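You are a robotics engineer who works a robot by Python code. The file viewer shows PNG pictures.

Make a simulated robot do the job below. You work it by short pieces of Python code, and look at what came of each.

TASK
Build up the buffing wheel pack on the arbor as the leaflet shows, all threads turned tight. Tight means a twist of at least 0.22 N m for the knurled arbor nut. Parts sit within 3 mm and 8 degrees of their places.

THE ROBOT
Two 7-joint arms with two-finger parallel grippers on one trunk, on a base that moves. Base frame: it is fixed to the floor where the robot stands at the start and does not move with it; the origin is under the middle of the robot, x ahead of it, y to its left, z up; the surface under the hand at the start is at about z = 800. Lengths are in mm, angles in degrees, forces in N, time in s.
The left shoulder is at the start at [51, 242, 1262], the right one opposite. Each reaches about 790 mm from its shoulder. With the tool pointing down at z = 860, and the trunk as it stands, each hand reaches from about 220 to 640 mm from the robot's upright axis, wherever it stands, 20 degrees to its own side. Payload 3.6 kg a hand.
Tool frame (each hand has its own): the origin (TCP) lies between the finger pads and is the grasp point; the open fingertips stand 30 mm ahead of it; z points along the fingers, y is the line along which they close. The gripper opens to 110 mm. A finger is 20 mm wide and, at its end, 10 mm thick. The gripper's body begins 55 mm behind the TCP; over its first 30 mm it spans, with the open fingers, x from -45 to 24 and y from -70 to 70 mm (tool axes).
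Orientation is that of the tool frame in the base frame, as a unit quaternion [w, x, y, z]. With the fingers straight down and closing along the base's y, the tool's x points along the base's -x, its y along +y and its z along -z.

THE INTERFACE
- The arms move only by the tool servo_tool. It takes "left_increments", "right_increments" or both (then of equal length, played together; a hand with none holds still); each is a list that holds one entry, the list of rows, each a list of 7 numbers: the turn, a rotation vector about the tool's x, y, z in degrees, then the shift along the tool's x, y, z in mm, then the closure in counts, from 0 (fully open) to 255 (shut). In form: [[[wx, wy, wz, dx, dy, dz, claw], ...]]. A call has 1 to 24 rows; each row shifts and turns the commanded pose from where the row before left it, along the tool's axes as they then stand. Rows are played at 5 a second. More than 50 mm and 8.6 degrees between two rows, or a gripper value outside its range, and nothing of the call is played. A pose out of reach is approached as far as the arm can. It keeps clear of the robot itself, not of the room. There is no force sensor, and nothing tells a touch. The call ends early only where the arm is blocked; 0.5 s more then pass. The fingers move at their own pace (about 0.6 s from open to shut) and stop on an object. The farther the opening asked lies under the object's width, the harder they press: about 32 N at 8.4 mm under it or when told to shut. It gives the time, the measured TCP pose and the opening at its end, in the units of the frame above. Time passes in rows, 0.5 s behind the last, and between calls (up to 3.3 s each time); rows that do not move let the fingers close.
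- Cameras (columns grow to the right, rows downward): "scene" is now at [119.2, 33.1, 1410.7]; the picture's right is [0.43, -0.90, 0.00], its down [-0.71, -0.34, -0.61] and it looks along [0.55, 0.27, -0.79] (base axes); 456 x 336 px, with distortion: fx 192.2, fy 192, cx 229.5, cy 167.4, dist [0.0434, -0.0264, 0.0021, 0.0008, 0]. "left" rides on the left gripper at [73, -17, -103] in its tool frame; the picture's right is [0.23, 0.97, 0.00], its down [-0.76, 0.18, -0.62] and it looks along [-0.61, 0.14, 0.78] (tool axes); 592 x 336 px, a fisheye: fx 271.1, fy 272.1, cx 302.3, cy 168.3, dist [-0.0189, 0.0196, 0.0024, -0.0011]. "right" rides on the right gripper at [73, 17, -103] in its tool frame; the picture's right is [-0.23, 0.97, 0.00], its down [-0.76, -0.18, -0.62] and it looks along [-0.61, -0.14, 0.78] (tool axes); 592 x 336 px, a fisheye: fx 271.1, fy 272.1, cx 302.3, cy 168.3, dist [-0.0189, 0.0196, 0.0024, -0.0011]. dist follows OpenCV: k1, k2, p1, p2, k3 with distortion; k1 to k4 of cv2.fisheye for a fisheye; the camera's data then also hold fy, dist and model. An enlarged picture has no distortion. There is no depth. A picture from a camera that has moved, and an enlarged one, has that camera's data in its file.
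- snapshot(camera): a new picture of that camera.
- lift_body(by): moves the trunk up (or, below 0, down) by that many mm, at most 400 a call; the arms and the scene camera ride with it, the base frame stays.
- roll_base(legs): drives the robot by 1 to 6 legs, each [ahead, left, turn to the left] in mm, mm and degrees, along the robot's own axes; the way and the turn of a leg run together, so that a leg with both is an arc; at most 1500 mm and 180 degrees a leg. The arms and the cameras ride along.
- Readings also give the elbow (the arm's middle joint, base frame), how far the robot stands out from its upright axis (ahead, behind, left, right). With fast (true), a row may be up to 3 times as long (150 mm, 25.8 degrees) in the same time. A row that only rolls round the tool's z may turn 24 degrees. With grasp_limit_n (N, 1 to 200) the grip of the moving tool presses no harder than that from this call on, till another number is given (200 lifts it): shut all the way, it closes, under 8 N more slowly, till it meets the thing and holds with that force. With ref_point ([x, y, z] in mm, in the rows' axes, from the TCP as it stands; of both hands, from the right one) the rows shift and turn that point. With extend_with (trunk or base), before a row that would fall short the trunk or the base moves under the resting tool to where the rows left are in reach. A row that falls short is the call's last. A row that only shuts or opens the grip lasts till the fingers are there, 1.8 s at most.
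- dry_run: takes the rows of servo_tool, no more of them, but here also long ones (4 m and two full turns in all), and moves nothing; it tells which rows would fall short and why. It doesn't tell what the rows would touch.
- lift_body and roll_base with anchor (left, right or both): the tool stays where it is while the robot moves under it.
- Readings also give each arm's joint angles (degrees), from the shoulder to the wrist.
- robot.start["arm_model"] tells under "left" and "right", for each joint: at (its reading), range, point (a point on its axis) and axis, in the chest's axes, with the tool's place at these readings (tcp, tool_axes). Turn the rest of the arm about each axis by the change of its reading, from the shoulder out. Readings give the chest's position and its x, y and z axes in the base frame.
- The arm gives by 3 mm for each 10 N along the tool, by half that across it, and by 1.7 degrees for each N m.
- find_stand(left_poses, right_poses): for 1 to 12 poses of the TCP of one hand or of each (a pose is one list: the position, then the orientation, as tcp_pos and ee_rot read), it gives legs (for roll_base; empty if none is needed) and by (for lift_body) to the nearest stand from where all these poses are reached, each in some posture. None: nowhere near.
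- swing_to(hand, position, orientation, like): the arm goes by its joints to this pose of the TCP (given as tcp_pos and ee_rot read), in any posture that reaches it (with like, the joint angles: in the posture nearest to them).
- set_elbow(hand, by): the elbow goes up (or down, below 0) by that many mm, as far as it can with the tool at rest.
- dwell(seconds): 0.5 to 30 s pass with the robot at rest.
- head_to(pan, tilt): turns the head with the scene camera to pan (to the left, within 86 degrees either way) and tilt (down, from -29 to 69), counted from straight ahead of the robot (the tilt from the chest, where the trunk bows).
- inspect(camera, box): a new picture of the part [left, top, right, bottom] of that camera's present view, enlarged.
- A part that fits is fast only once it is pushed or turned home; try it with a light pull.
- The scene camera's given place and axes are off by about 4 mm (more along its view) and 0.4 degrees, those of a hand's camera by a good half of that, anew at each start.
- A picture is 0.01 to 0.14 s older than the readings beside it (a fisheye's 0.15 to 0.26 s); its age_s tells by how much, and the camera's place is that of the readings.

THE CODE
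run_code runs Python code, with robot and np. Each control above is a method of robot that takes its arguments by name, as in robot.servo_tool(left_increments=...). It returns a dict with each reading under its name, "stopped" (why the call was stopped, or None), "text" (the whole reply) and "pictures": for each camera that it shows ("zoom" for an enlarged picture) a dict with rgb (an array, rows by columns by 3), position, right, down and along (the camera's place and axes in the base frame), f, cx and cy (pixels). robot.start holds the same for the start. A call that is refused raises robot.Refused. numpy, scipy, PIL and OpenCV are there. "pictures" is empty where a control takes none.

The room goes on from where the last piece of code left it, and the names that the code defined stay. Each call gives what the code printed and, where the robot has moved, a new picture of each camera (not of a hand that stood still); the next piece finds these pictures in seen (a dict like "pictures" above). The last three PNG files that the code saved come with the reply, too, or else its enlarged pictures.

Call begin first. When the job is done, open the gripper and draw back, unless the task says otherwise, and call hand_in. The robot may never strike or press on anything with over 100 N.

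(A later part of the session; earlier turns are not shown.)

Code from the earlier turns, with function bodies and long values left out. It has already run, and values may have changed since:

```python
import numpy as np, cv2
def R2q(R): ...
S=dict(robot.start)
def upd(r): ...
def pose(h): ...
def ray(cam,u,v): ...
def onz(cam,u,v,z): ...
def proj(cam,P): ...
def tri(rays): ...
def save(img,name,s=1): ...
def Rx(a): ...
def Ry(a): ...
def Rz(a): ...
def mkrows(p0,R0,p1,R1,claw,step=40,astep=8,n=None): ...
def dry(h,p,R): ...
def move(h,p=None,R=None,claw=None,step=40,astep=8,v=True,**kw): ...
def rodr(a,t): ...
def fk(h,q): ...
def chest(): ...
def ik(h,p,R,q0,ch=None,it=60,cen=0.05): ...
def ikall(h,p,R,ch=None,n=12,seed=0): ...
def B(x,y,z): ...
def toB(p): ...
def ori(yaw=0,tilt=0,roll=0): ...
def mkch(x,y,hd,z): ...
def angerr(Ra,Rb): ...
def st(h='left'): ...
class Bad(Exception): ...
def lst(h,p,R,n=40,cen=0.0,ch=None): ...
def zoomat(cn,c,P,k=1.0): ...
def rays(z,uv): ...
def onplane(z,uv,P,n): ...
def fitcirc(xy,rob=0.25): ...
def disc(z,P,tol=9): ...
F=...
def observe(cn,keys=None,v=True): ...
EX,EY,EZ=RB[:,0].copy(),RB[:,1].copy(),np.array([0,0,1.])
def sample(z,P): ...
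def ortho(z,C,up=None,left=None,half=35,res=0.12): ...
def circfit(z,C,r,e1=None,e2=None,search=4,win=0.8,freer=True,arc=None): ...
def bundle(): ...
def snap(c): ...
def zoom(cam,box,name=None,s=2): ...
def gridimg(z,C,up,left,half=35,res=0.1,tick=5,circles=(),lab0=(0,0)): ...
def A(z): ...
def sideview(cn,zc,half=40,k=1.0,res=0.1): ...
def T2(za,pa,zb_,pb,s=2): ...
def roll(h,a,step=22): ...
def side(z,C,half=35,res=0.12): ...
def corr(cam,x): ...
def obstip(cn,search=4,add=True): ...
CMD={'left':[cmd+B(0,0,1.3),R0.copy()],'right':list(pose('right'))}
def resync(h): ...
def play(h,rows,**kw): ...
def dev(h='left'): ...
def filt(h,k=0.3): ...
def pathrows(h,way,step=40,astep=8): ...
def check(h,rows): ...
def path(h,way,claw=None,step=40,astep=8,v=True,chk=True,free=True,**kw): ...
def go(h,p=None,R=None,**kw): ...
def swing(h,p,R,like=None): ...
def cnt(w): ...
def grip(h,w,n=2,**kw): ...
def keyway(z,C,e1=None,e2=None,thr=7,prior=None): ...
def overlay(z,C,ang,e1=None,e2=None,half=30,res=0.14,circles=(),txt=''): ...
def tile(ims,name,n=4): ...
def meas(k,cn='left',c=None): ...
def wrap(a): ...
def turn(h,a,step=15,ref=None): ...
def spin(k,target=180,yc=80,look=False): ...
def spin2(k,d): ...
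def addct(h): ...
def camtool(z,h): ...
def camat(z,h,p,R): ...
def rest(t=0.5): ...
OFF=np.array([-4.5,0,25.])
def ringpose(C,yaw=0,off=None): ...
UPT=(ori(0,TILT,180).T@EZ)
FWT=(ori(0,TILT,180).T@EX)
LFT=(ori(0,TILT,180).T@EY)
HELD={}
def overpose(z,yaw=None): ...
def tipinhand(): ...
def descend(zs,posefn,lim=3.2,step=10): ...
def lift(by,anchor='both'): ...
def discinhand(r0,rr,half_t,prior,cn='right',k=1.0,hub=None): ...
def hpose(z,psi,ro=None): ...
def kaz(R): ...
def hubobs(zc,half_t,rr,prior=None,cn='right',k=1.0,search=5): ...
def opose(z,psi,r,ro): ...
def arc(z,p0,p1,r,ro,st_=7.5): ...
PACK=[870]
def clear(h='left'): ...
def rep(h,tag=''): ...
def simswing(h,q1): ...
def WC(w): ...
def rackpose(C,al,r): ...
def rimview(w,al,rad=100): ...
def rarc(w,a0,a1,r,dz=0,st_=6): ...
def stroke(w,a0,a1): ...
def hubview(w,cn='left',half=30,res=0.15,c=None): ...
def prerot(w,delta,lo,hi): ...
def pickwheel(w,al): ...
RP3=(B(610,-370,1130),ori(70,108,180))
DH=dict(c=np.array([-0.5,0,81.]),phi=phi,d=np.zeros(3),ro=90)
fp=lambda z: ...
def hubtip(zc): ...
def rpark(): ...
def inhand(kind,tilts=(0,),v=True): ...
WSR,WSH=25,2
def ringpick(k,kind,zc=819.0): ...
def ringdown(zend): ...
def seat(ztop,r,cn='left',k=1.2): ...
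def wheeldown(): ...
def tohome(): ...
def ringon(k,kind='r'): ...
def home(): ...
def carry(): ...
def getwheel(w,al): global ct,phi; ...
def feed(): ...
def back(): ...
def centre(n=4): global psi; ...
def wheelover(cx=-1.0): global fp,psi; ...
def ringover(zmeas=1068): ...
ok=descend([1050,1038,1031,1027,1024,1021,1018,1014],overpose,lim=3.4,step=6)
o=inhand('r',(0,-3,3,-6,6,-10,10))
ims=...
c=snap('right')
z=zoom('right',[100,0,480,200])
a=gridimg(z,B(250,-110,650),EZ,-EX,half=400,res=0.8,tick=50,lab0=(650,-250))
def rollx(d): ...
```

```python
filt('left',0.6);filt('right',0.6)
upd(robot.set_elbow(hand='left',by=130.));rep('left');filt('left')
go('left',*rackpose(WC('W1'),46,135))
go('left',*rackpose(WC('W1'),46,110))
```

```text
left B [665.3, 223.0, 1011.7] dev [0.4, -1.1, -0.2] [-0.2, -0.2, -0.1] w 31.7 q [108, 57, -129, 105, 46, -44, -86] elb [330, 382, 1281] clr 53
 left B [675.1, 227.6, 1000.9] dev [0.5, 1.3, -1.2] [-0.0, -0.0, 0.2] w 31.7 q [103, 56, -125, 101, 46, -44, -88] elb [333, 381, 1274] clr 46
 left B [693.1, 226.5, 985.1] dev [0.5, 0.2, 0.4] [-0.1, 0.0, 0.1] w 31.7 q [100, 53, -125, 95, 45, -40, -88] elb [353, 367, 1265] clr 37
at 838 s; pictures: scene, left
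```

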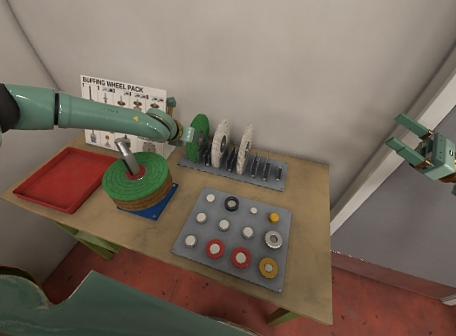

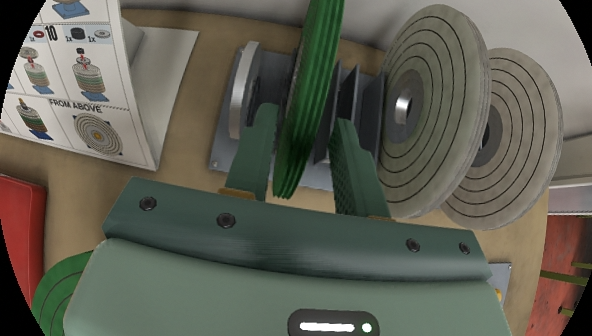

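```python
go('left',*rackpose(WC('W1'),41,100),step=10,astep=3)
go('left',*rackpose(WC('W1'),41,81),step=10)
assert clear()>15
wd=grip('left',0,3);print(wd);assert 11<wd<16
p,R=CMD['left']
go('left',p+B(0,0,15),R,step=6,free=False)
go('left',p+B(-10,0,75),R,step=20,free=False)
go('left',p+B(-35,-40,230),R,step=30,free=False)
go('left',B(680,100,1200),ori(0,55,180),free=False)
rollx(-85);filt('left',0.5);rest()
ct,phi,im,z=discinhand(81,35.5,7,26,k=1.0)
tile([im],'a.png')
```

```text
left B [705.4, 226.3, 984.1] dev [-0.7, 0.1, 0.3] [0.0, -0.0, 0.1] w 31.7 q [104, 49, -128, 90, 60, -38, -100] elb [364, 354, 1273] clr 49
 left B [719.7, 224.7, 970.0] dev [1.1, -1.5, 0.6] [0.0, -0.0, 0.1] w 31.7 q [98, 48, -122, 85, 61, -38, -103] elb [372, 349, 1259] clr 40
13.7
 left B [718.4, 223.8, 986.0] dev [-0.6, -1.9, 1.4] [0.0, 0.2, 0.0] w 13.7 q [100, 48, -123, 86, 63, -39, -104] elb [370, 351, 1264] clr 50
 left B [709.8, 225.8, 1046.9] dev [0.9, 0.1, 2.3] [0.0, 0.2, 0.0] w 13.7 q [108, 52, -122, 93, 72, -46, -108] elb [350, 365, 1293] clr 93
 left B [683.3, 187.7, 1201.7] dev [-0.6, 2.0, 2.1] [0.0, 0.2, 0.0] w 13.7 q [129, 52, -119, 101, 96, -67, -108] elb [328, 365, 1360] clr 229
 left B [681.2, 100.9, 1201.6] dev [1.2, 0.9, 1.6] [0.1, 0.1, -0.2] w 13.7 q [125, 44, -117, 112, 70, -69, -78] elb [362, 332, 1365] clr 232
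None [113.4 -84.1  14.2] [  33.  -100.9   14. ]
(array([-3.07, -2.75,  3.4 ]), array([ 0.05,  0.16, -0.18]))
(array([-2.  , -2.95,  0.06]), array([0.08, 0.03, 0.25]))
centre in tool [-1.82  7.   81.15] r 35.42 0.81 phi 26.0 0.95
at 847 s; pictures: scene, right, left, a.png
```

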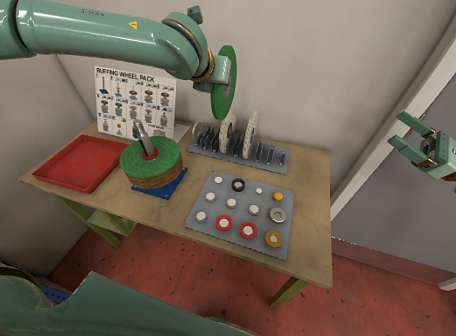

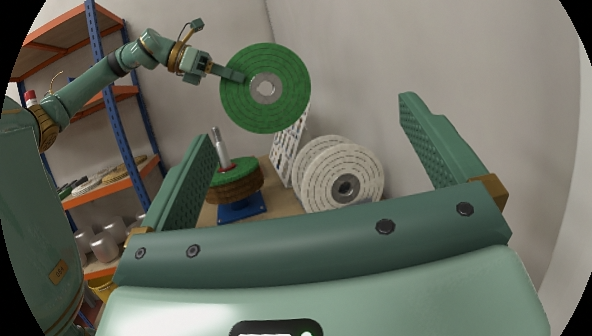

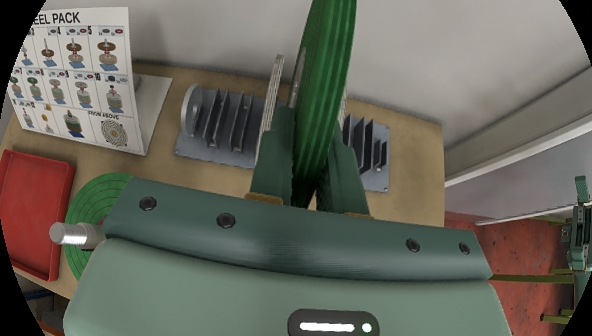

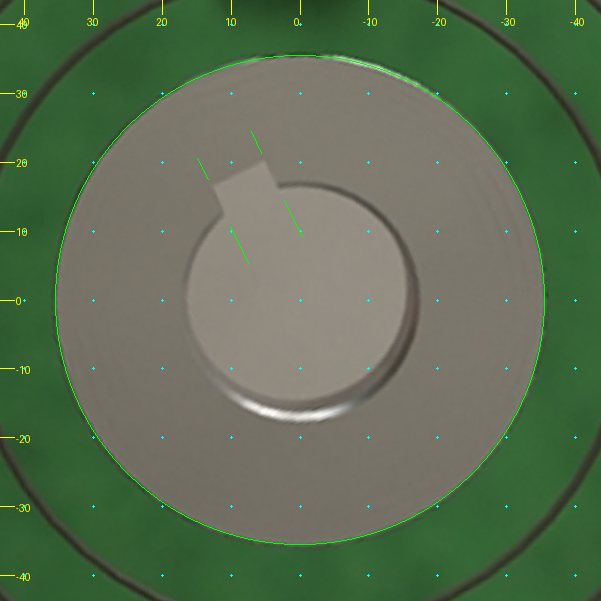

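```python
def carry():
    go('left',B(570,60,1200),ori(0,60,180),free=False)
    for i in range(3):
        e=toB(S['left_elbow'])[2]
        if e<1130: break
        upd(robot.set_elbow(hand='left',by=float(max(-200,1105-e))))
    rep('left');filt('left',0.3)
    roll('left',-90);rep('left')
    psi=-DH['phi']
    path('left',[(B(500,250,1190),ori(-20,78,90)),hpose(1150,-30)],free=False)
    path('left',[hpose(1130,psi),hpose(1105,psi)],step=25,free=False)
    return psi
im=wheelover()
ok=feed()
z2=zoomat('right',snap('right'),A(1020));tile([im,z2['rgb']],'a.png')
```

```text
left B [568.3, 60.4, 1198.1] dev [-1.7, 0.4, -1.9] [0.0, 0.1, -0.2] w 13.7 q [124, 41, -116, 119, 64, -78, -63] elb [288, 317, 1369] clr 270
 left B [568.7, 60.2, 1198.4] dev [-1.3, 0.2, -1.6] [0.1, 0.0, 0.0] w 13.7 q [60, 28, -39, 119, 58, -119, -94] elb [304, 261, 1111] clr 144
 left B [569.3, 59.9, 1200.0] dev [-0.3, -0.2, 0.5] [-0.0, 0.2, 0.2] w 13.7 q [47, 2, -16, 119, 42, -126, -30] elb [286, 135, 1042] clr 162
 left B [440.9, 371.7, 1155.0] dev [-1.0, 1.9, 5.0] [-0.2, -0.1, -0.1] w 13.7 q [9, 29, 48, 105, 124, -89, -114] elb [97, 300, 995] clr 208
 left B [439.6, 365.6, 1105.6] dev [0.4, 0.9, 0.6] [-0.1, -0.2, -0.2] w 13.7 q [7, 21, 50, 106, 119, -87, -120] elb [91, 266, 974] clr 183
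face centre rel axis [-1.36  0.97  0.  ] r 35.85 0.66 key az 179.2 0.89
face centre rel axis [-0.92 -0.27  0.  ] r 35.66 0.68 key az 179.5 0.88
tip [-0.35 -0.3   0.  ] 9.45 0.88 hub-tip [-0.58  0.03  1.56]
psi -26.0
 left B [439.3, 364.8, 1075.0] dev [-0.7, 0.6, 2.0] [-0.1, 0.1, 0.2] w 13.7 q [7, 18, 50, 103, 119, -88, -126] elb [87, 250, 967] clr 164
1055 [-2.1, 1.8, 1.0] [-0.1, 0.1, 0.2] [7, 16, 51, 101, 119, -90, -128]
1040 [-0.8, 0.6, -0.4] [-0.1, 0.1, 0.2] [7, 15, 51, 99, 119, -90, -131]
1034 [-2.4, 0.9, 0.2] [-0.1, 0.1, 0.2] [7, 15, 51, 98, 119, -90, -132]
1030 [0.9, 1.2, 0.1] [-0.1, 0.1, 0.6] [7, 14, 51, 98, 119, -90, -133]
1027 [-0.9, 0.8, 1.3] [0.0, 0.1, 0.5] [7, 14, 51, 97, 120, -90, -134]
1024 [-0.6, 0.3, 0.5] [-0.1, 0.1, 0.6] [7, 14, 51, 97, 119, -90, -134]
1021 [-0.1, 0.9, 0.0] [-0.1, 0.1, 0.6] [7, 14, 51, 96, 120, -90, -135]
1017 [-0.9, 0.7, 1.0] [-0.1, 0.2, 0.5] [7, 14, 51, 95, 120, -91, -136]
1011 [-0.7, 1.3, 0.7] [-0.1, 0.1, 0.6] [7, 13, 51, 95, 120, -91, -136]
at 869 s; pictures: scene, right, left, a.png
```

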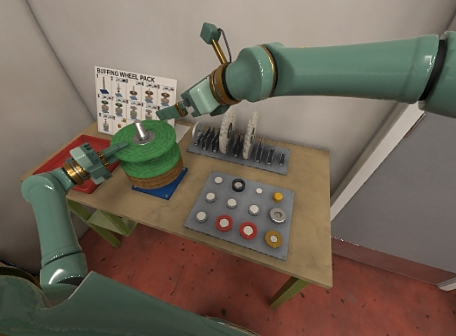

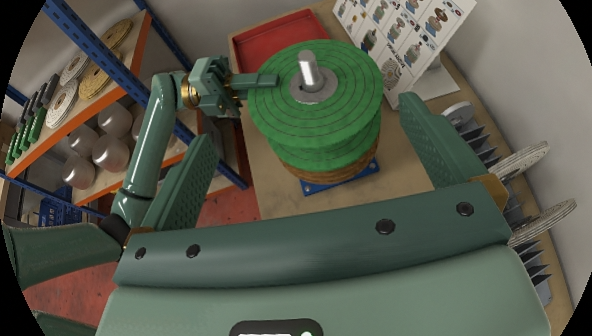

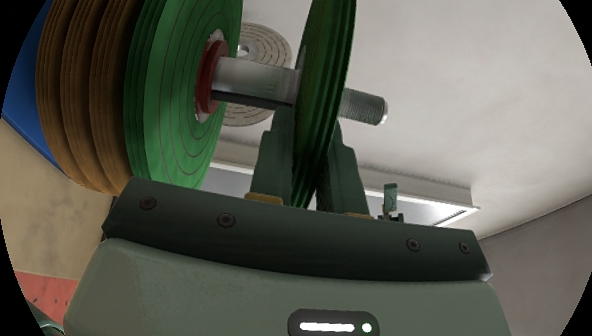

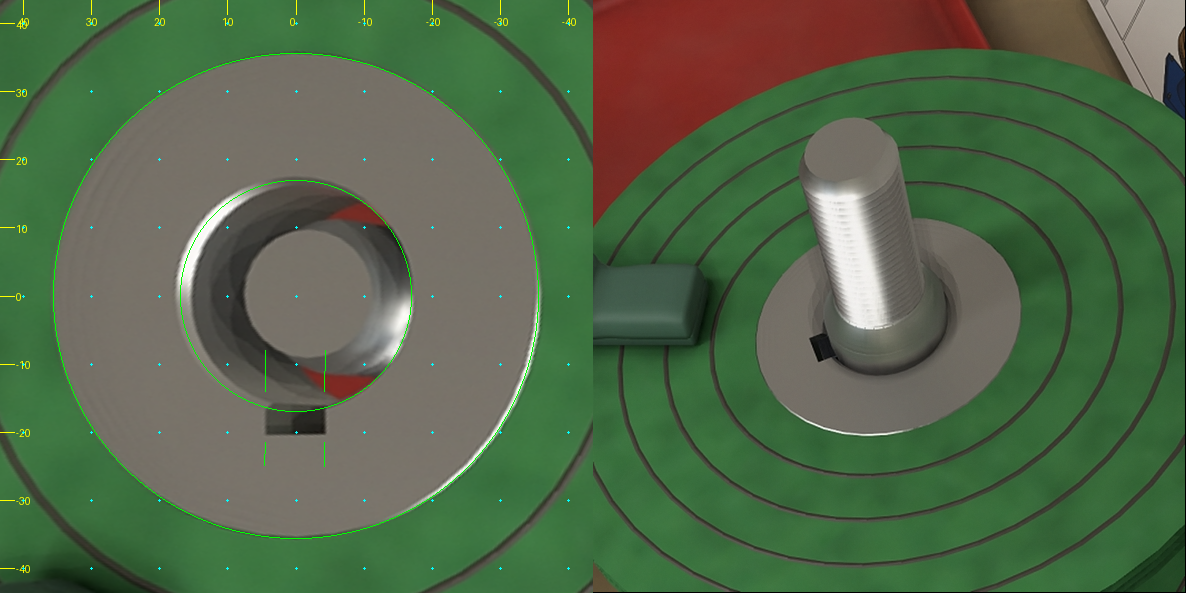

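```python
a=wheeldown();save(a,'b.png')
back()
def ringdown(zend):
    zs=[z for z in list(np.arange(1000,zend+8,-22.))+[zend+6,zend] if z<1013]
    ok=descend(zs,overpose,lim=3.8,step=11)
    if not ok: raise Bad('resist')
    grip('left',76,3,grasp_limit_n=200)
    p,R=CMD['left']
    path('left',[(p+B(-12,0,14),R),(p+B(-45,0,60),R)],step=20);rest()
ok,ims=ringon('r2');print(ok)
if ok:
    ringdown(PACK[0]+10);PACK[0]+=6;ims+=[seat(PACK[0],27.7)]
tile(ims,'a.png');print(PACK)
```

```text
995.0 [-2.3, 0.5, -0.6] [-0.1, 0.1, 0.6] [7, 12, 51, 92, 120, -91, -140]
981 [-0.6, 0.3, 0.9] [-0.1, 0.1, 0.6] [7, 12, 52, 90, 120, -92, -142]
975 [-0.4, 1.7, -1.8] [-0.0, 0.1, 0.3] [8, 12, 52, 88, 121, -92, -143]
 left B [379.9, 392.3, 970.2] dev [-2.6, 0.1, 0.2] [0.0, 0.1, -0.1] w 20.6 q [1, 14, 57, 88, 131, -98, -142] elb [53, 234, 961] clr 189
 left B [498.6, 259.6, 1221.1] dev [-1.4, -0.4, 1.1] [0.2, 0.1, 0.3] w 49.9 q [19, 43, 21, 126, 85, -78, -70] elb [136, 358, 1049] clr 200
[[499, 258, 1221], [521, 205, 1217], [536, 157, 1213], [546, 120, 1207], [554, 97, 1200], [561, 90, 1194], [570, 98, 1192]]
swing left B [569.8, 99.7, 1200.2] dev [-0.2, -0.3, 0.2] [0.1, -0.1, -0.1] w 49.9 q [83, 46, -62, 115, 78, -106, -87] elb [295, 339, 1217] clr 185
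 left B [383.2, 19.7, 926.0] dev [-0.7, 0.7, -1.0] [0.1, -0.1, 0.0] w 73.6 q [44, 39, -91, 132, 20, -113, -52] elb [222, 306, 1054] clr 156
 left B [384.9, 19.5, 836.9] dev [1.0, 0.4, -0.1] [0.0, 0.1, 0.1] w 73.6 q [42, 36, -100, 115, 7, -100, -48] elb [213, 292, 1038] clr 159
inhand rel [0.79 0.43] r 27.57 0.84 tilt 0 key 180.4 0.94
width 54.4 (array([-0.68,  0.55,  1.31]), array([-0.01,  0.15, -0.06]))
 left B [382.4, 17.5, 928.9] dev [-1.8, -1.6, 1.9] [-0.0, 0.2, -0.0] w 54.4 q [44, 39, -91, 132, 20, -113, -53] elb [220, 305, 1053] clr 157
inhand rel [ 0.41 -0.06] r 27.73 0.8 tilt 0 key 181.5 0.86
inhand rel [ 0.43 -0.08] r 27.73 0.77 tilt 0 key 181.1 0.97
 left B [493.3, 328.0, 1084.7] dev [-0.8, -0.3, -1.3] [0.0, -0.3, -0.0] w 54.4 q [58, 92, -66, 121, 50, -40, -114] elb [75, 444, 1257] clr 145
tip rel ring [ 0.98 -0.04 11.41] r 9.44 0.92
tip rel ring [-1.55 -0.1  11.04] r 9.39 1.0
tip rel ring [-0.03 -0.49 11.04] r 9.4 0.98
1050 [-1.1, 1.0, -0.0] [-0.1, -0.3, 0.0] [56, 91, -67, 120, 45, -38, -111]
1038 [0.6, 0.7, 1.3] [-0.1, -0.3, 0.0] [55, 91, -68, 119, 42, -37, -109]
1031 [-0.3, 0.7, 1.0] [-0.1, -0.3, 0.0] [54, 90, -68, 119, 40, -36, -107]
1027 [0.1, 1.1, -1.1] [0.0, -0.3, -0.0] [54, 90, -69, 119, 38, -36, -107]
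1024 [-0.3, 0.8, 0.2] [-0.2, -0.4, 0.0] [53, 90, -69, 118, 37, -36, -106]
1021 [-0.3, 0.3, 0.6] [-0.1, -0.4, 0.1] [53, 90, -69, 118, 36, -35, -105]
1018 [-0.3, 1.0, 0.5] [-0.1, -0.3, 0.0] [53, 89, -69, 118, 35, -35, -105]
1014 [-0.5, 0.8, 1.1] [-0.1, -0.3, 0.0] [52, 89, -70, 118, 34, -35, -104]
inhand rel [ 0.4  -0.06] r 27.74 0.61 tilt 0 key 181.2 0.94
True
1000.0 [0.2, 0.3, 1.0] [-0.1, -0.4, 0.1] [51, 88, -70, 117, 30, -34, -101]
981 [-0.1, 0.5, 0.3] [-0.1, -0.4, 0.1] [49, 86, -71, 115, 24, -33, -97]
975 [0.2, -0.0, 0.7] [-0.0, -0.3, 0.1] [48, 86, -71, 114, 22, -33, -96]
 left B [449.4, 327.7, 1054.2] dev [0.8, -0.5, 1.2] [-0.0, -0.3, 0.1] w 75.5 q [55, 98, -73, 127, 31, -34, -99] elb [51, 446, 1276] clr 168
seat: off [-0.88  1.    0.  ] r 27.72 0.68 implied dz -2.0
[971]
at 913 s; pictures: scene, right, left, b.png, a.png
```

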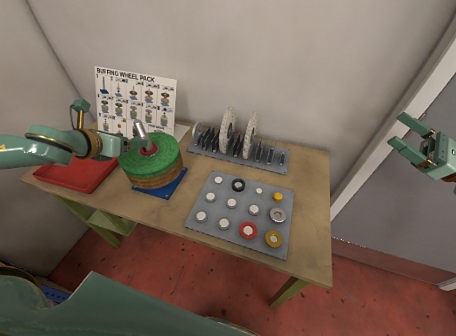

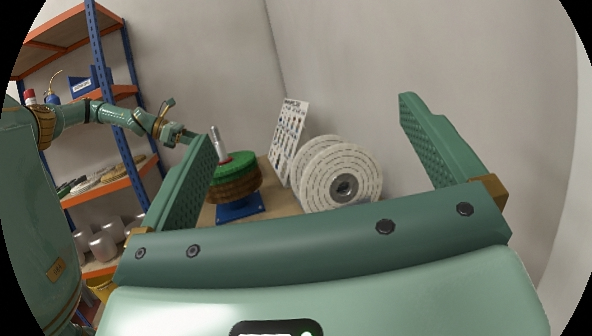

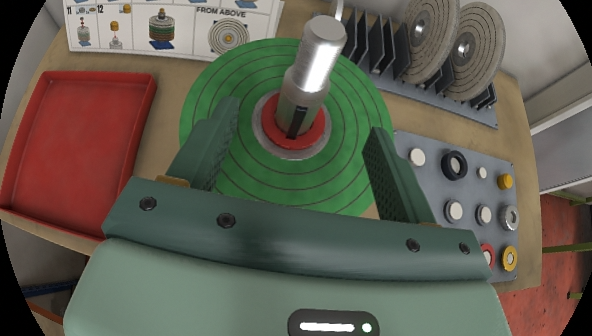

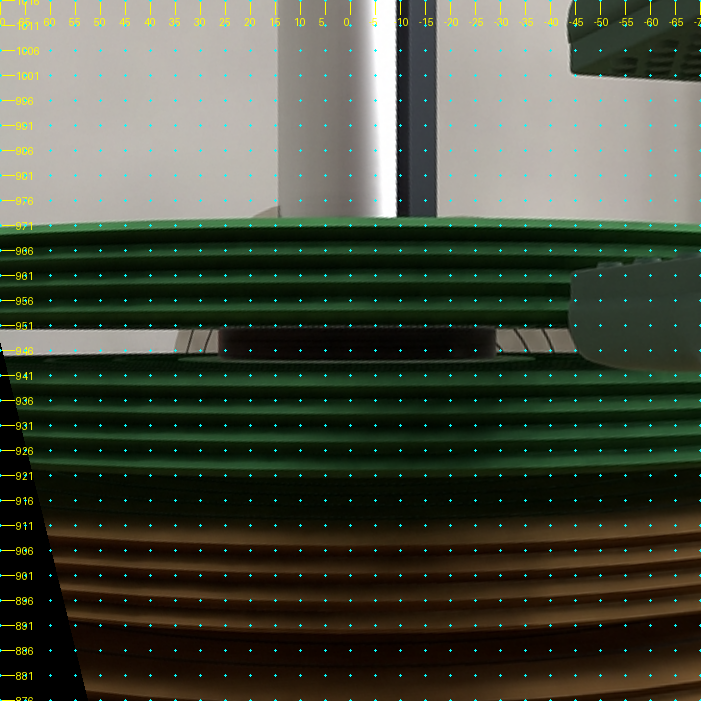

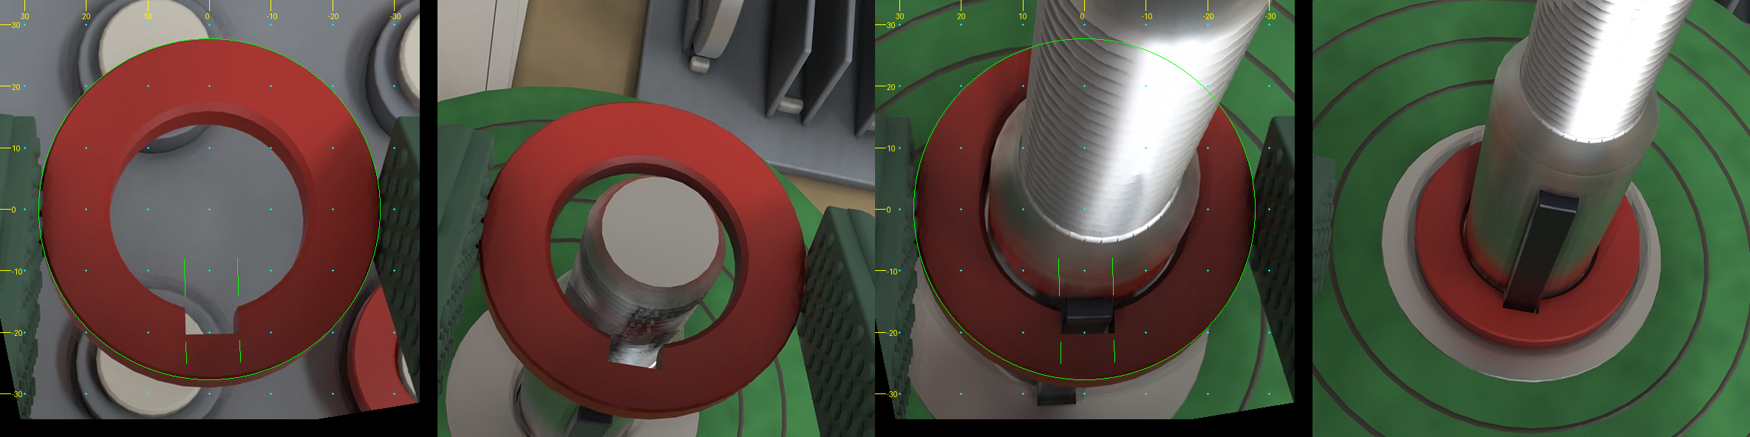

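```python
home()
ims=getwheel('W3',60)
if not (5<phi<35 and abs(ct[0])<7): tile(ims,'a.png');raise Bad('held')
im=wheelover()
ok=feed()
z2=zoomat('right',snap('right'),A(1020));tile(ims[:1]+[im,z2['rgb']],'a.png')
```

```text
left B [491.8, 301.7, 1220.5] dev [1.8, 1.7, 0.5] [-0.0, 0.1, -0.0] w 49.6 q [59, 88, -38, 124, 83, -70, -118] elb [93, 443, 1263] clr 247
elbow left B [491.1, 302.7, 1221.1] dev [0.6, 2.2, 1.0] [-0.1, 0.1, 0.1] w 49.6 q [36, 43, 14, 124, 90, -125, -122] elb [201, 349, 1080] clr 184
[[491, 301, 1221], [516, 250, 1227], [534, 203, 1229], [547, 163, 1226], [556, 130, 1219], [563, 108, 1207], [569, 98, 1192]]
swing left B [569.9, 99.9, 1199.6] dev [-0.1, -0.1, -0.4] [-0.1, -0.2, -0.1] w 49.6 q [83, 46, -62, 115, 78, -106, -87] elb [294, 339, 1223] clr 188
 left B [641.1, 126.8, 983.1] dev [-0.1, 0.2, -0.2] [0.2, 0.3, -0.0] w 31.7 q [58, 42, -70, 93, 24, -60, -94] elb [266, 320, 1118] clr 93
 left B [701.4, 123.9, 949.0] dev [0.4, -2.3, 0.2] [0.2, 0.2, -0.2] w 31.7 q [61, 31, -73, 70, 20, -45, -101] elb [298, 273, 1111] clr 66
width 13.8
 left B [701.1, 127.0, 962.7] dev [0.0, 1.4, -1.2] [-0.1, 0.3, 0.1] w 13.8 q [62, 33, -72, 72, 23, -47, -101] elb [298, 278, 1118] clr 75
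 left B [690.3, 125.9, 1022.8] dev [-0.9, 0.4, -1.1] [-0.1, 0.0, 0.0] w 13.8 q [66, 37, -71, 83, 32, -56, -102] elb [292, 301, 1143] clr 94
 left B [638.8, 125.5, 1163.2] dev [-2.3, -0.0, -0.7] [0.1, -0.0, -0.0] w 13.8 q [76, 46, -66, 104, 54, -80, -99] elb [285, 337, 1201] clr 158
centre in tool [-2.93  7.   77.1 ] r 35.72 0.89 phi 20.8 0.94
 left B [568.8, 62.8, 1200.2] dev [-1.2, 2.8, 0.2] [0.2, 0.2, 0.4] w 13.8 q [80, 42, -66, 119, 63, -105, -80] elb [302, 321, 1210] clr 175
 left B [568.9, 62.2, 1200.3] dev [-1.1, 2.2, 0.3] [-0.3, -0.1, 0.0] w 13.8 q [58, 27, -37, 119, 56, -119, -96] elb [298, 258, 1104] clr 128
 left B [570.5, 62.0, 1200.9] dev [0.8, 1.4, 0.8] [-0.0, 0.1, 0.3] w 13.8 q [45, 2, -15, 119, 40, -124, -32] elb [283, 133, 1041] clr 158
 left B [443.7, 370.4, 1150.0] dev [1.8, 0.6, -0.0] [-0.0, -0.1, 0.2] w 13.8 q [9, 28, 48, 105, 123, -88, -115] elb [95, 298, 998] clr 193
 left B [435.4, 360.7, 1104.7] dev [-0.7, 2.8, -0.3] [0.1, -0.1, -0.1] w 13.8 q [6, 16, 50, 111, 112, -83, -120] elb [79, 241, 970] clr 171
face centre rel axis [-3.44  3.28  0.  ] r 35.92 0.79 key az 179.4 0.87
face centre rel axis [-1.56  0.03  0.  ] r 35.84 0.78 key az 179.6 0.87
tip [-1.13 -0.47  0.  ] 9.45 0.89 hub-tip [-0.44  0.5   0.12]
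psi -20.75
 left B [438.2, 357.2, 1072.6] dev [0.1, 1.3, -0.4] [0.1, -0.1, -0.1] w 13.8 q [6, 13, 50, 108, 112, -84, -126] elb [80, 222, 965] clr 150
1055 [-1.2, 1.5, -1.1] [0.1, -0.1, -0.1] [6, 12, 51, 105, 113, -84, -130]
1040 [-1.5, 0.3, -1.7] [0.1, -0.1, -0.1] [6, 10, 51, 103, 114, -84, -133]
1034 [-0.5, 1.0, -0.3] [-0.1, -0.4, 0.0] [6, 10, 51, 102, 114, -84, -134]
1030 [-0.4, 1.3, -0.4] [-0.3, 0.1, 0.2] [6, 10, 51, 102, 113, -84, -134]
1027 [-0.6, 0.7, -1.1] [-0.1, 0.1, 0.3] [6, 10, 51, 102, 113, -84, -135]
1024 [0.5, 1.4, -1.5] [-0.1, 0.1, 0.0] [6, 10, 51, 101, 114, -84, -135]
1021 [-0.5, 1.2, -0.2] [-0.1, 0.1, 0.3] [6, 9, 51, 101, 114, -84, -136]
1017 [-0.4, 0.6, 1.6] [-0.2, -0.0, 0.6] [6, 9, 51, 100, 114, -84, -137]
1011 [-0.2, 0.6, -0.5] [-0.2, 0.1, 0.3] [6, 9, 51, 99, 114, -85, -138]
at 948 s; pictures: scene, right, left, a.png
```

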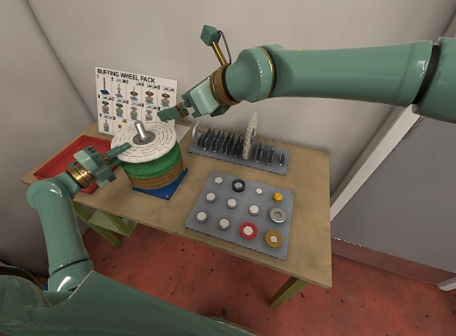

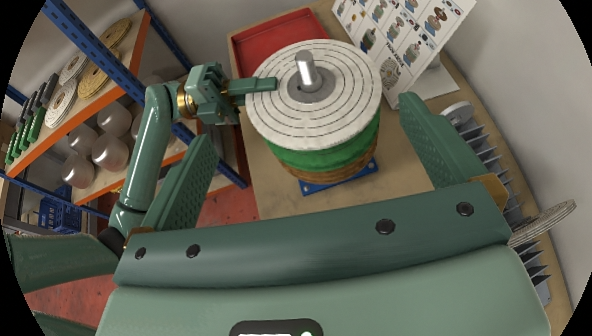

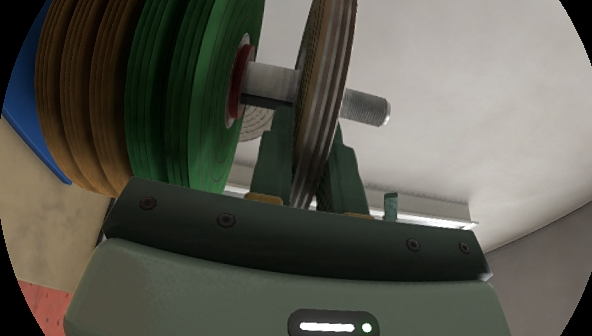

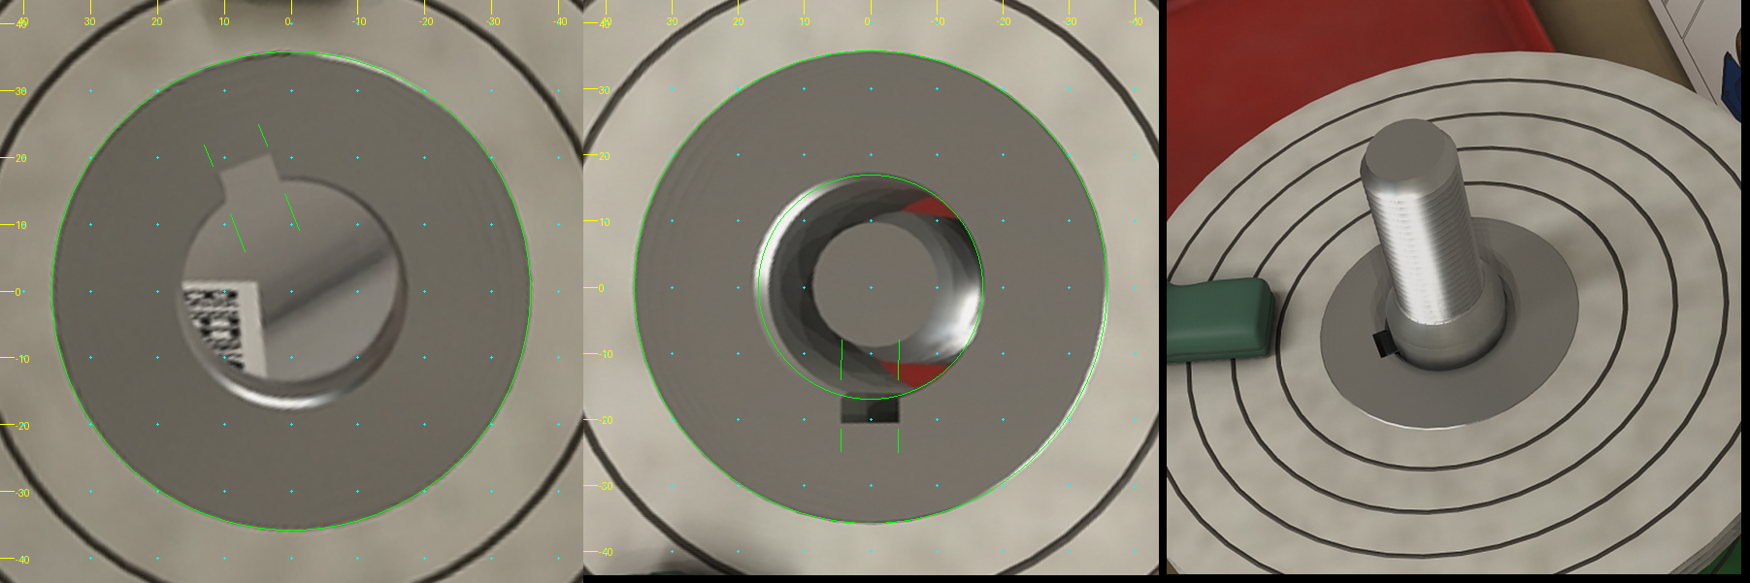

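```python
a=wheeldown();save(a,'b.png')
back()
KPRI=[180]
def inhand(kind,tilts=(0,),v=True):
    r,h,thr={'k':(25.75,9.0,4),'r':(27.7,3.0,10),'w':(WSR,WSH,None)}[kind]
    c=camtool(snap('left'),'left');C0=OFF+UPT*h
    z=camtool(zoomat('left',c,C0,1.3),'left');best=None
    for t in tilts:
        fw=np.cos(np.radians(t))*FWT+np.sin(np.radians(t))*UPT
        d=circfit(z,C0,r,fw,LFT,search=4,win=0.8)
        if d is not None and (best is None or d[2]>best[0][2]+0.02): best=(d,t,fw)
    d,t,fw=best
    a,s=keyway(z,d[0],fw,LFT,thr=thr,prior=KPRI[0]) if thr else (KPRI[0],0)
    if v: print('inhand rel',np.array([(d[0]-C0)@FWT,(d[0]-C0)@LFT]),'r',round(d[1],2),round(d[2],2),'tilt',t,'key',round(a,1),round(s,2))
    return d[0],a,overlay(z,d[0],a,fw,LFT,half=34,res=0.12,circles=[d[1]]),np.array([(d[0]-C0)@FWT,(d[0]-C0)@LFT]),t,d
def ringpick(k,kind,zc=819.0,yaw=0,op=74):
    C=np.array([F[k][0],F[k][1],zc]);KPRI[0]=180-yaw
    p,R=ringpose(C,yaw)
    go('left',p+[0,0,90],R,claw=cnt(op))
    go('left',p+[0,0,30],R,v=False);go('left',p,R,step=15);rest()
    _=inhand(kind);rel=_[3]
    if _[5][2]<0.4 or np.abs(rel).max()>4: tile([_[2]],'a.png');raise Bad('ring fit')
    p=p+R@(FWT*rel[0]+LFT*(rel[1]-0.3))
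    if np.hypot(rel[0],rel[1]-0.3)>1.0: go('left',p,R,v=False)
    else: p=CMD['left'][0]
    w=grip('left',0,3,grasp_limit_n=28);print('width',w,dev())
    go('left',p+[0,0,18],R,step=6,v=False);go('left',p+[0,0,90],R);rest()
    o=inhand(kind,(0,-2,2,-4,4,-7,7,-10,10))
    HELD.update(c=o[0]-UPT*{'k':10,'r':3,'w':WSH}[kind],yaw=180-o[1],d=np.zeros(3),kind=kind,tilt=o[4])
    return [_[2],o[2]]
go('left',B(480,-40,1000),ori(-20,55,180))
tile(ringpick('r3','r',yaw=-22),'a.png')
```

```text
1001 [-0.4, 1.2, -0.6] [-0.2, 0.1, 0.3] [6, 8, 51, 98, 114, -85, -140]
995 [-0.3, 1.0, -1.1] [-0.2, 0.1, 0.3] [6, 8, 52, 97, 114, -86, -141]
 left B [376.1, 378.7, 990.8] dev [-2.2, 0.1, 0.8] [-0.1, 0.1, -0.2] w 20.5 q [-2, 10, 57, 98, 125, -90, -141] elb [36, 212, 957] clr 188
 left B [500.5, 260.4, 1218.5] dev [0.5, 0.4, -1.5] [-0.1, 0.1, 0.3] w 49.7 q [19, 41, 22, 125, 84, -79, -71] elb [139, 348, 1048] clr 198
[[500, 260, 1220], [523, 203, 1220], [537, 153, 1218], [546, 116, 1214], [553, 93, 1208], [560, 88, 1202], [568, 99, 1199]]
swing left B [570.2, 100.0, 1199.6] dev [0.2, 0.0, -0.4] [0.0, 0.1, 0.1] w 49.7 q [82, 45, -62, 115, 78, -105, -87] elb [291, 336, 1219] clr 189
 left B [479.6, -40.0, 999.6] dev [-0.4, -0.0, -0.4] [-0.0, 0.1, -0.1] w 49.7 q [56, 36, -79, 123, 32, -84, -87] elb [272, 297, 1097] clr 126
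 left B [384.7, -57.7, 927.7] dev [-0.2, -1.6, 0.7] [0.0, 0.1, -0.0] w 73.6 q [42, 35, -88, 128, 12, -88, -80] elb [221, 292, 1044] clr 147
 left B [386.2, -57.3, 837.8] dev [1.4, -1.3, 0.8] [0.1, 0.0, 0.0] w 73.6 q [38, 33, -94, 111, -4, -74, -74] elb [210, 278, 1032] clr 156
inhand rel [-0.08  1.15] r 27.31 0.87 tilt 0 key 201.8 0.89
width 54.7 (array([ 0.88, -1.2 ,  0.14]), array([0.1 , 0.18, 0.14]))
 left B [384.4, -56.8, 928.0] dev [-0.9, -0.3, 0.7] [-0.1, -0.3, 0.0] w 54.7 q [41, 36, -87, 128, 11, -87, -80] elb [216, 289, 1045] clr 153
inhand rel [-0.97 -0.09] r 27.72 0.77 tilt 0 key 203.0 0.32
at 971 s; pictures: scene, right, left, b.png, a.png
```

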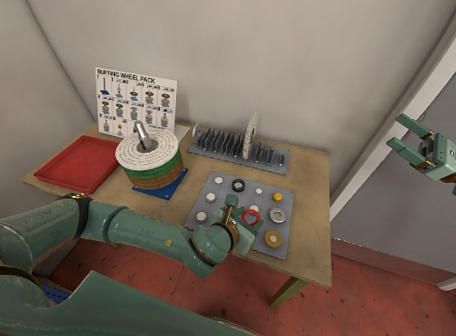

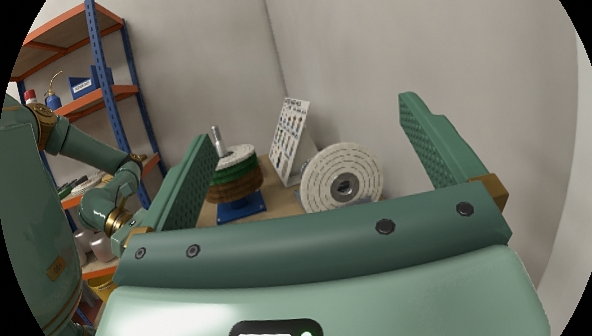

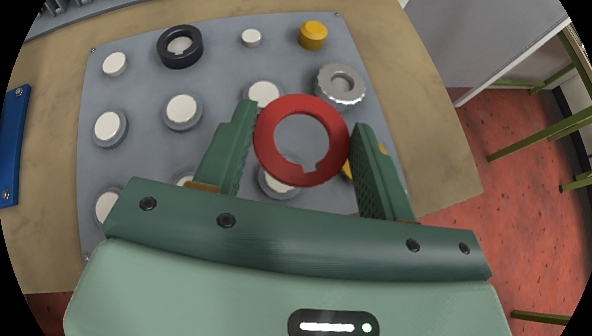

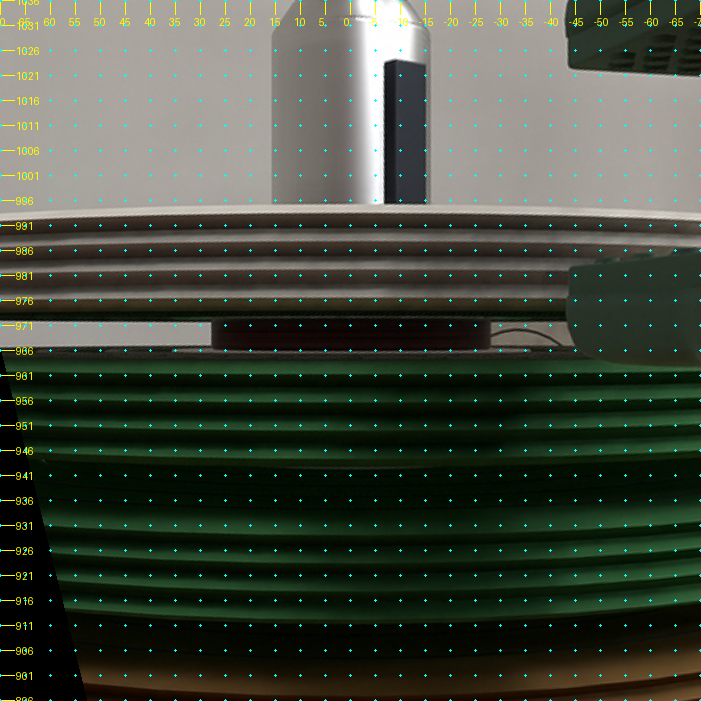

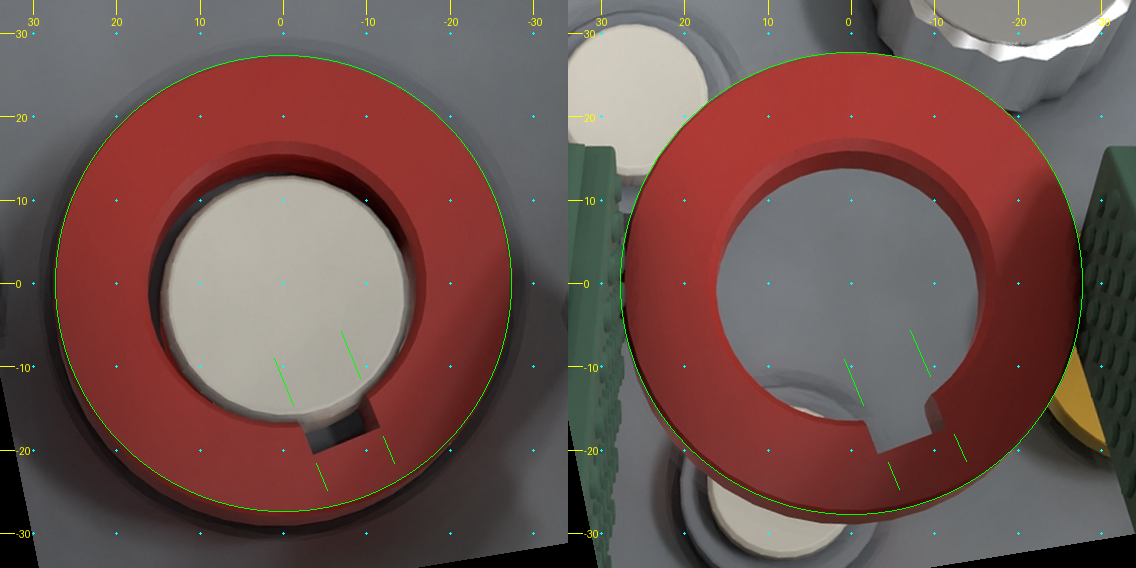

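```python
a=ringover()
print(HELD['yaw'])
if abs(HELD['yaw']+22.3)>1.5: tile([HELD['im']],'a.png');raise Bad('yaw')
check('left',pathrows('left',[overpose(995)]))
ok=descend([1050,1038,1031,1027,1024,1021,1018,1014],overpose,lim=3.4,step=6);rest()
o=inhand('r',(0,-3,3,-6,6,-10,10));ims=[HELD['im'],a,o[2]]
if ok and abs(o[4])<=3:
    ringdown(PACK[0]+10);PACK[0]+=6;ims+=[seat(PACK[0],27.7)]
tile(ims,'a.png');print(PACK)
```

```text
inhand rel [-0.97 -0.1 ] r 27.71 0.74 tilt 0 key 200.9 0.92
 left B [496.2, 333.8, 1092.5] dev [-0.5, -0.2, 6.5] [-0.0, -0.1, 0.2] w 54.7 q [32, 14, 42, 110, 91, -133, -172] elb [213, 226, 1005] clr 128
tip rel ring [-1.26  0.33  9.09] r 9.18 0.77
tip rel ring [-0.54 -0.02 11.04] r 9.8 0.44
Traceback (most recent call last):
  File "code105", line 2, in <module>
    a=ringover()
  File "code96", line 12, in ringover
    if d[2]<0.6: raise Bad('tip fit')
                 ^^^^^^^^^^^^^^^^^^^^
Bad: tip fit
at 981 s; pictures: scene, left, 1961_zoom.png, 1971_zoom.png, 1977_zoom.png
```

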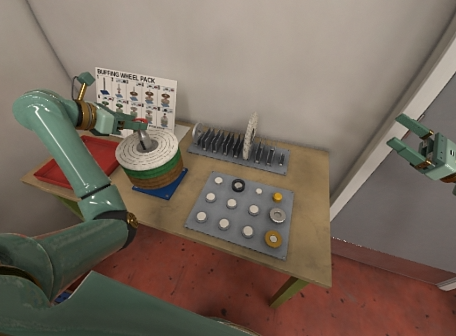

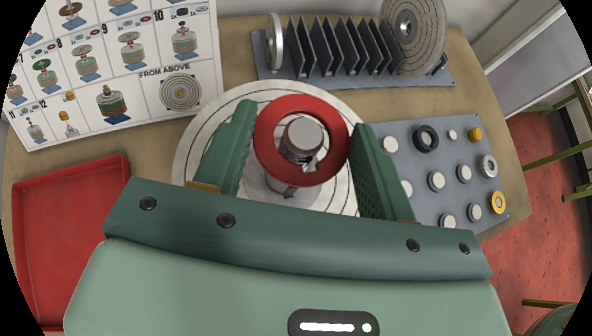

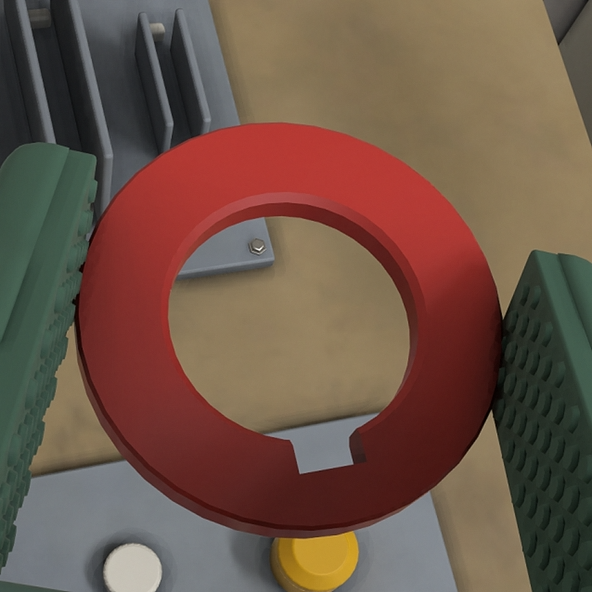

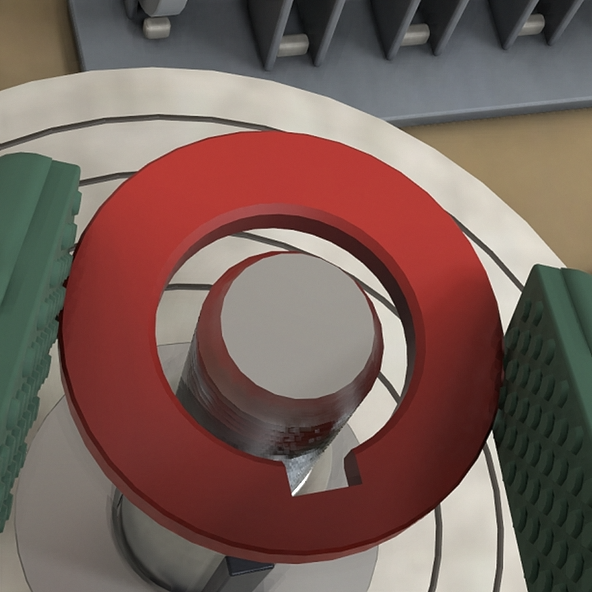

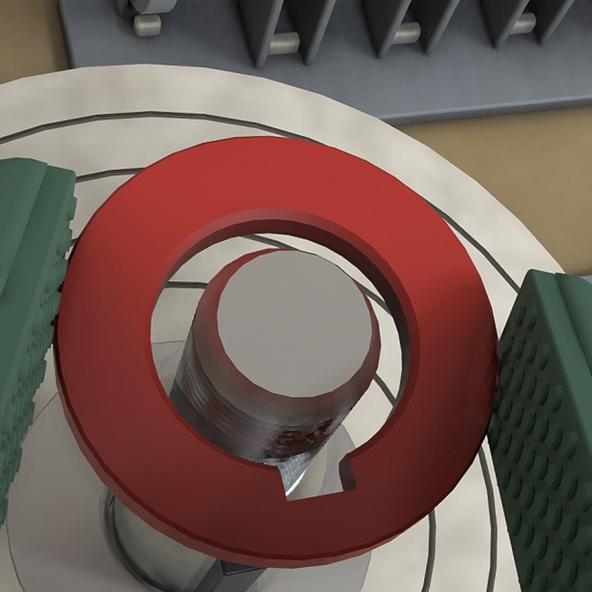

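```python
rep('left')
go('left',*overpose(1120),step=15,free=False)
upd(robot.set_elbow(hand='left',by=200.));rep('left');filt('left',0.5)
rest();rep('left');filt('left',0.3)
```

```text
left B [495.7, 335.5, 1090.5] dev [0.1, 1.2, 4.5] [-0.2, 0.3, -0.0] w 54.7 q [35, 11, 44, 109, 91, -138, -172] elb [225, 211, 1008] clr 125
 left B [497.0, 335.4, 1142.0] dev [1.4, 1.1, 4.0] [-0.2, 0.3, -0.1] w 54.7 q [38, 18, 38, 110, 100, -143, -158] elb [234, 247, 1027] clr 134
 left B [496.1, 334.3, 1141.7] dev [0.5, 0.0, 3.7] [-0.2, 0.3, -0.1] w 54.7 q [-4, 74, 20, 110, 101, -59, -172] elb [74, 435, 1184] clr 181
 left B [496.1, 334.5, 1141.8] dev [0.2, 0.2, 1.9] [-0.1, 0.0, -0.0] w 54.7 q [-4, 74, 20, 110, 101, -59, -172] elb [74, 435, 1184] clr 181
at 985 s; pictures: scene, left
```

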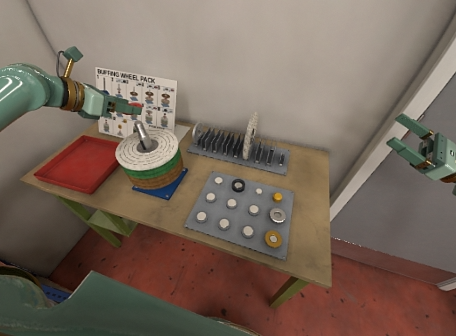

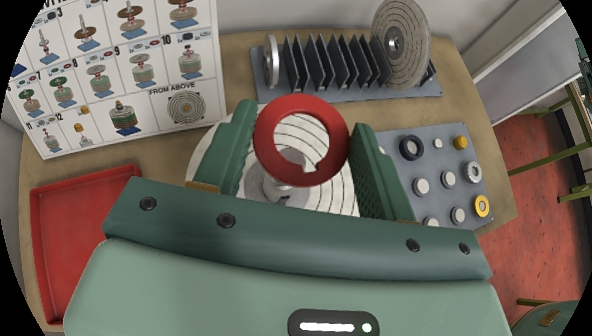

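```python
for zz in (1068,995):
    print(zz);lst('left',*overpose(zz),n=36)
```

```text
1068
2 [21, 26, 33, 109, -162, 112, -67] [ 158.  283. 1007.]
35 [2, 57, 18, 109, -125, 69, -34] [  77.  398. 1099.]
35 [-5, 67, 16, 109, -115, 55, -26] [  67.  423. 1147.]
35 [70, 93, -79, 109, -92, 26, -16] [  74.  445. 1262.]
35 [65, 93, -74, 109, -92, 25, -16] [  75.  445. 1264.]
35 [52, 93, -62, 109, -91, 24, -16] [  75.  445. 1267.]
35 [29, 94, -40, 109, -88, 22, -16] [  78.  445. 1276.]
4 [3, 100, -19, 109, 110, -14, 168] [  88.  441. 1307.]
35 [-6, 106, -16, 109, -47, 7, -41] [ 102.  433. 1337.]
5 [-8, 109, -15, 109, 159, -5, 121] [ 107.  430. 1347.]
5 [-8, 109, -15, 109, 159, -5, 120] [ 107.  430. 1347.]
0 [-8, 109, -15, 109, 164, -5, 116] [ 108.  430. 1348.]
35 [-9, 109, -15, 109, -15, 5, -71] [ 108.  429. 1349.]
35 [-9, 110, -15, 109, -9, 5, -75] [ 109.  429. 1351.]
21 [114, -2, 121, 109, -19, -111, 82] [ 359.  146. 1351.]
35 [-10, 111, -16, 109, 20, 5, -104] [ 114.  425. 1359.]
35 [-11, 112, -16, 109, 31, 6, -115] [ 117.  424. 1362.]
32 [-13, 115, -16, 109, 53, 8, -135] [ 124.  418. 1373.]
30 [-14, 117, -16, 109, -115, -10, 42] [ 128.  415. 1379.]
28 [-15, 119, -17, 109, -107, -13, 37] [ 135.  409. 1387.]
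23 [-19, 124, -19, 109, -94, -20, 32] [ 152.  395. 1406.]
4 [-30, 143, -27, 109, -72, -45, 37] [ 219.  330. 1446.]
0 [-33, 147, -29, 109, -68, -51, 40] [ 234.  314. 1449.]
995
2 [17, 18, 36, 104, -162, 105, -76] [143. 243. 983.]
2 [17, 18, 36, 104, 84, -105, 170] [143. 243. 983.]
1 [15, 20, 34, 104, 84, -101, 171] [133. 256. 985.]
34 [1, 45, 18, 105, -130, 68, -44] [  72.  359. 1048.]
39 [-3, 56, 12, 105, -120, 54, -35] [  62.  394. 1092.]
40 [39, 88, -59, 104, -90, 13, -17] [  92.  443. 1241.]
40 [43, 88, -63, 104, -89, 13, -17] [  92.  443. 1242.]
40 [52, 88, -72, 104, -89, 13, -17] [  93.  443. 1244.]
40 [61, 88, -81, 104, -89, 13, -17] [  94.  443. 1245.]
40 [68, 88, -89, 104, -88, 12, -17] [  94.  443. 1246.]
40 [74, 88, -95, 104, -88, 12, -17] [  95.  443. 1247.]
40 [74, 88, -95, 104, -88, 12, -17] [  95.  443. 1247.]
5 [109, 88, -132, 104, 100, -10, 167] [  98.  443. 1253.]
5 [117, 87, -140, 104, 100, -10, 167] [  99.  443. 1256.]
24 [-42, 96, 17, 104, -74, 6, -24] [ 107.  442. 1270.]
19 [-36, 99, 8, 104, 145, -2, 124] [ 115.  440. 1284.]
10 [-36, 99, 8, 104, 154, -2, 114] [ 116.  439. 1285.]
0 [-36, 100, 7, 104, 164, -2, 105] [ 117.  439. 1286.]
0 [-36, 100, 7, 104, 164, -2, 105] [ 117.  439. 1286.]
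0 [-36, 100, 7, 104, 164, -2, 105] [ 117.  439. 1286.]
30 [-36, 100, 7, 104, -10, 2, -83] [ 117.  439. 1287.]
0 [-35, 100, 6, 104, -164, -2, 73] [ 119.  438. 1289.]
31 [-35, 101, 6, 105, 22, 2, -114] [ 120.  438. 1290.]
31 [-35, 101, 6, 104, 27, 2, -119] [ 120.  438. 1291.]
31 [-35, 102, 4, 104, -125, -3, 36] [ 123.  437. 1295.]
31 [-35, 102, 4, 104, -121, -3, 33] [ 124.  437. 1296.]
19 [106, 2, 128, 104, -14, -108, 75] [ 368.  165. 1303.]
3 [-34, 106, 0, 105, 78, 8, -169] [ 136.  432. 1312.]
24 [-38, 123, -11, 104, -77, -29, 18] [ 194.  396. 1365.]
17 [-41, 130, -15, 105, -71, -38, 22] [ 217.  377. 1379.]
at 985 s; pictures: none, as the robot has not moved
```

```python
go('left',*overpose(1200),step=25)
p,R=overpose(1205)
q=ik('left',p,R,[0,72,25,112,-112,65,-15],cen=0)[0];print(q);simswing('left',q)
swing('left',p,R,like=q);rest()
o=inhand('r',(0,-2,2,-4,4));tile([o[2]],'a.png')
```

```text
left B [494.6, 335.0, 1222.3] dev [-0.9, 0.7, 4.3] [-0.1, -0.2, 0.0] w 54.7 q [0, 83, 24, 109, 110, -64, -167] elb [81, 445, 1231] clr 244
[   3.8    81.6    21.1   109.33 -106.35   66.33  -21.95]
[[496, 335, 1222], [535, 385, 1288], [537, 383, 1363], [519, 334, 1398], [502, 283, 1368], [498, 277, 1293], [496, 334, 1223]]
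Traceback (most recent call last):
  File "code108", line 5, in <module>
    swing('left',p,R,like=q);rest()
    ~~~~~^^^^^^^^^^^^^^^^^^^
  File "code41", line 49, in swing
    r=upd(robot.swing_to(hand=h,position=[float(x) for x in p],orientation=R2q(R),**kw))
          ~~~~~~~~~~~~~~^^^^^^^^^^^^^^^^^^^^^^^^^^^^^^^^^^^^^^^^^^^^^^^^^^^^^^^^^^^^^^^
Refused: it found no way there; nothing moved
at 986 s; pictures: scene, left
```

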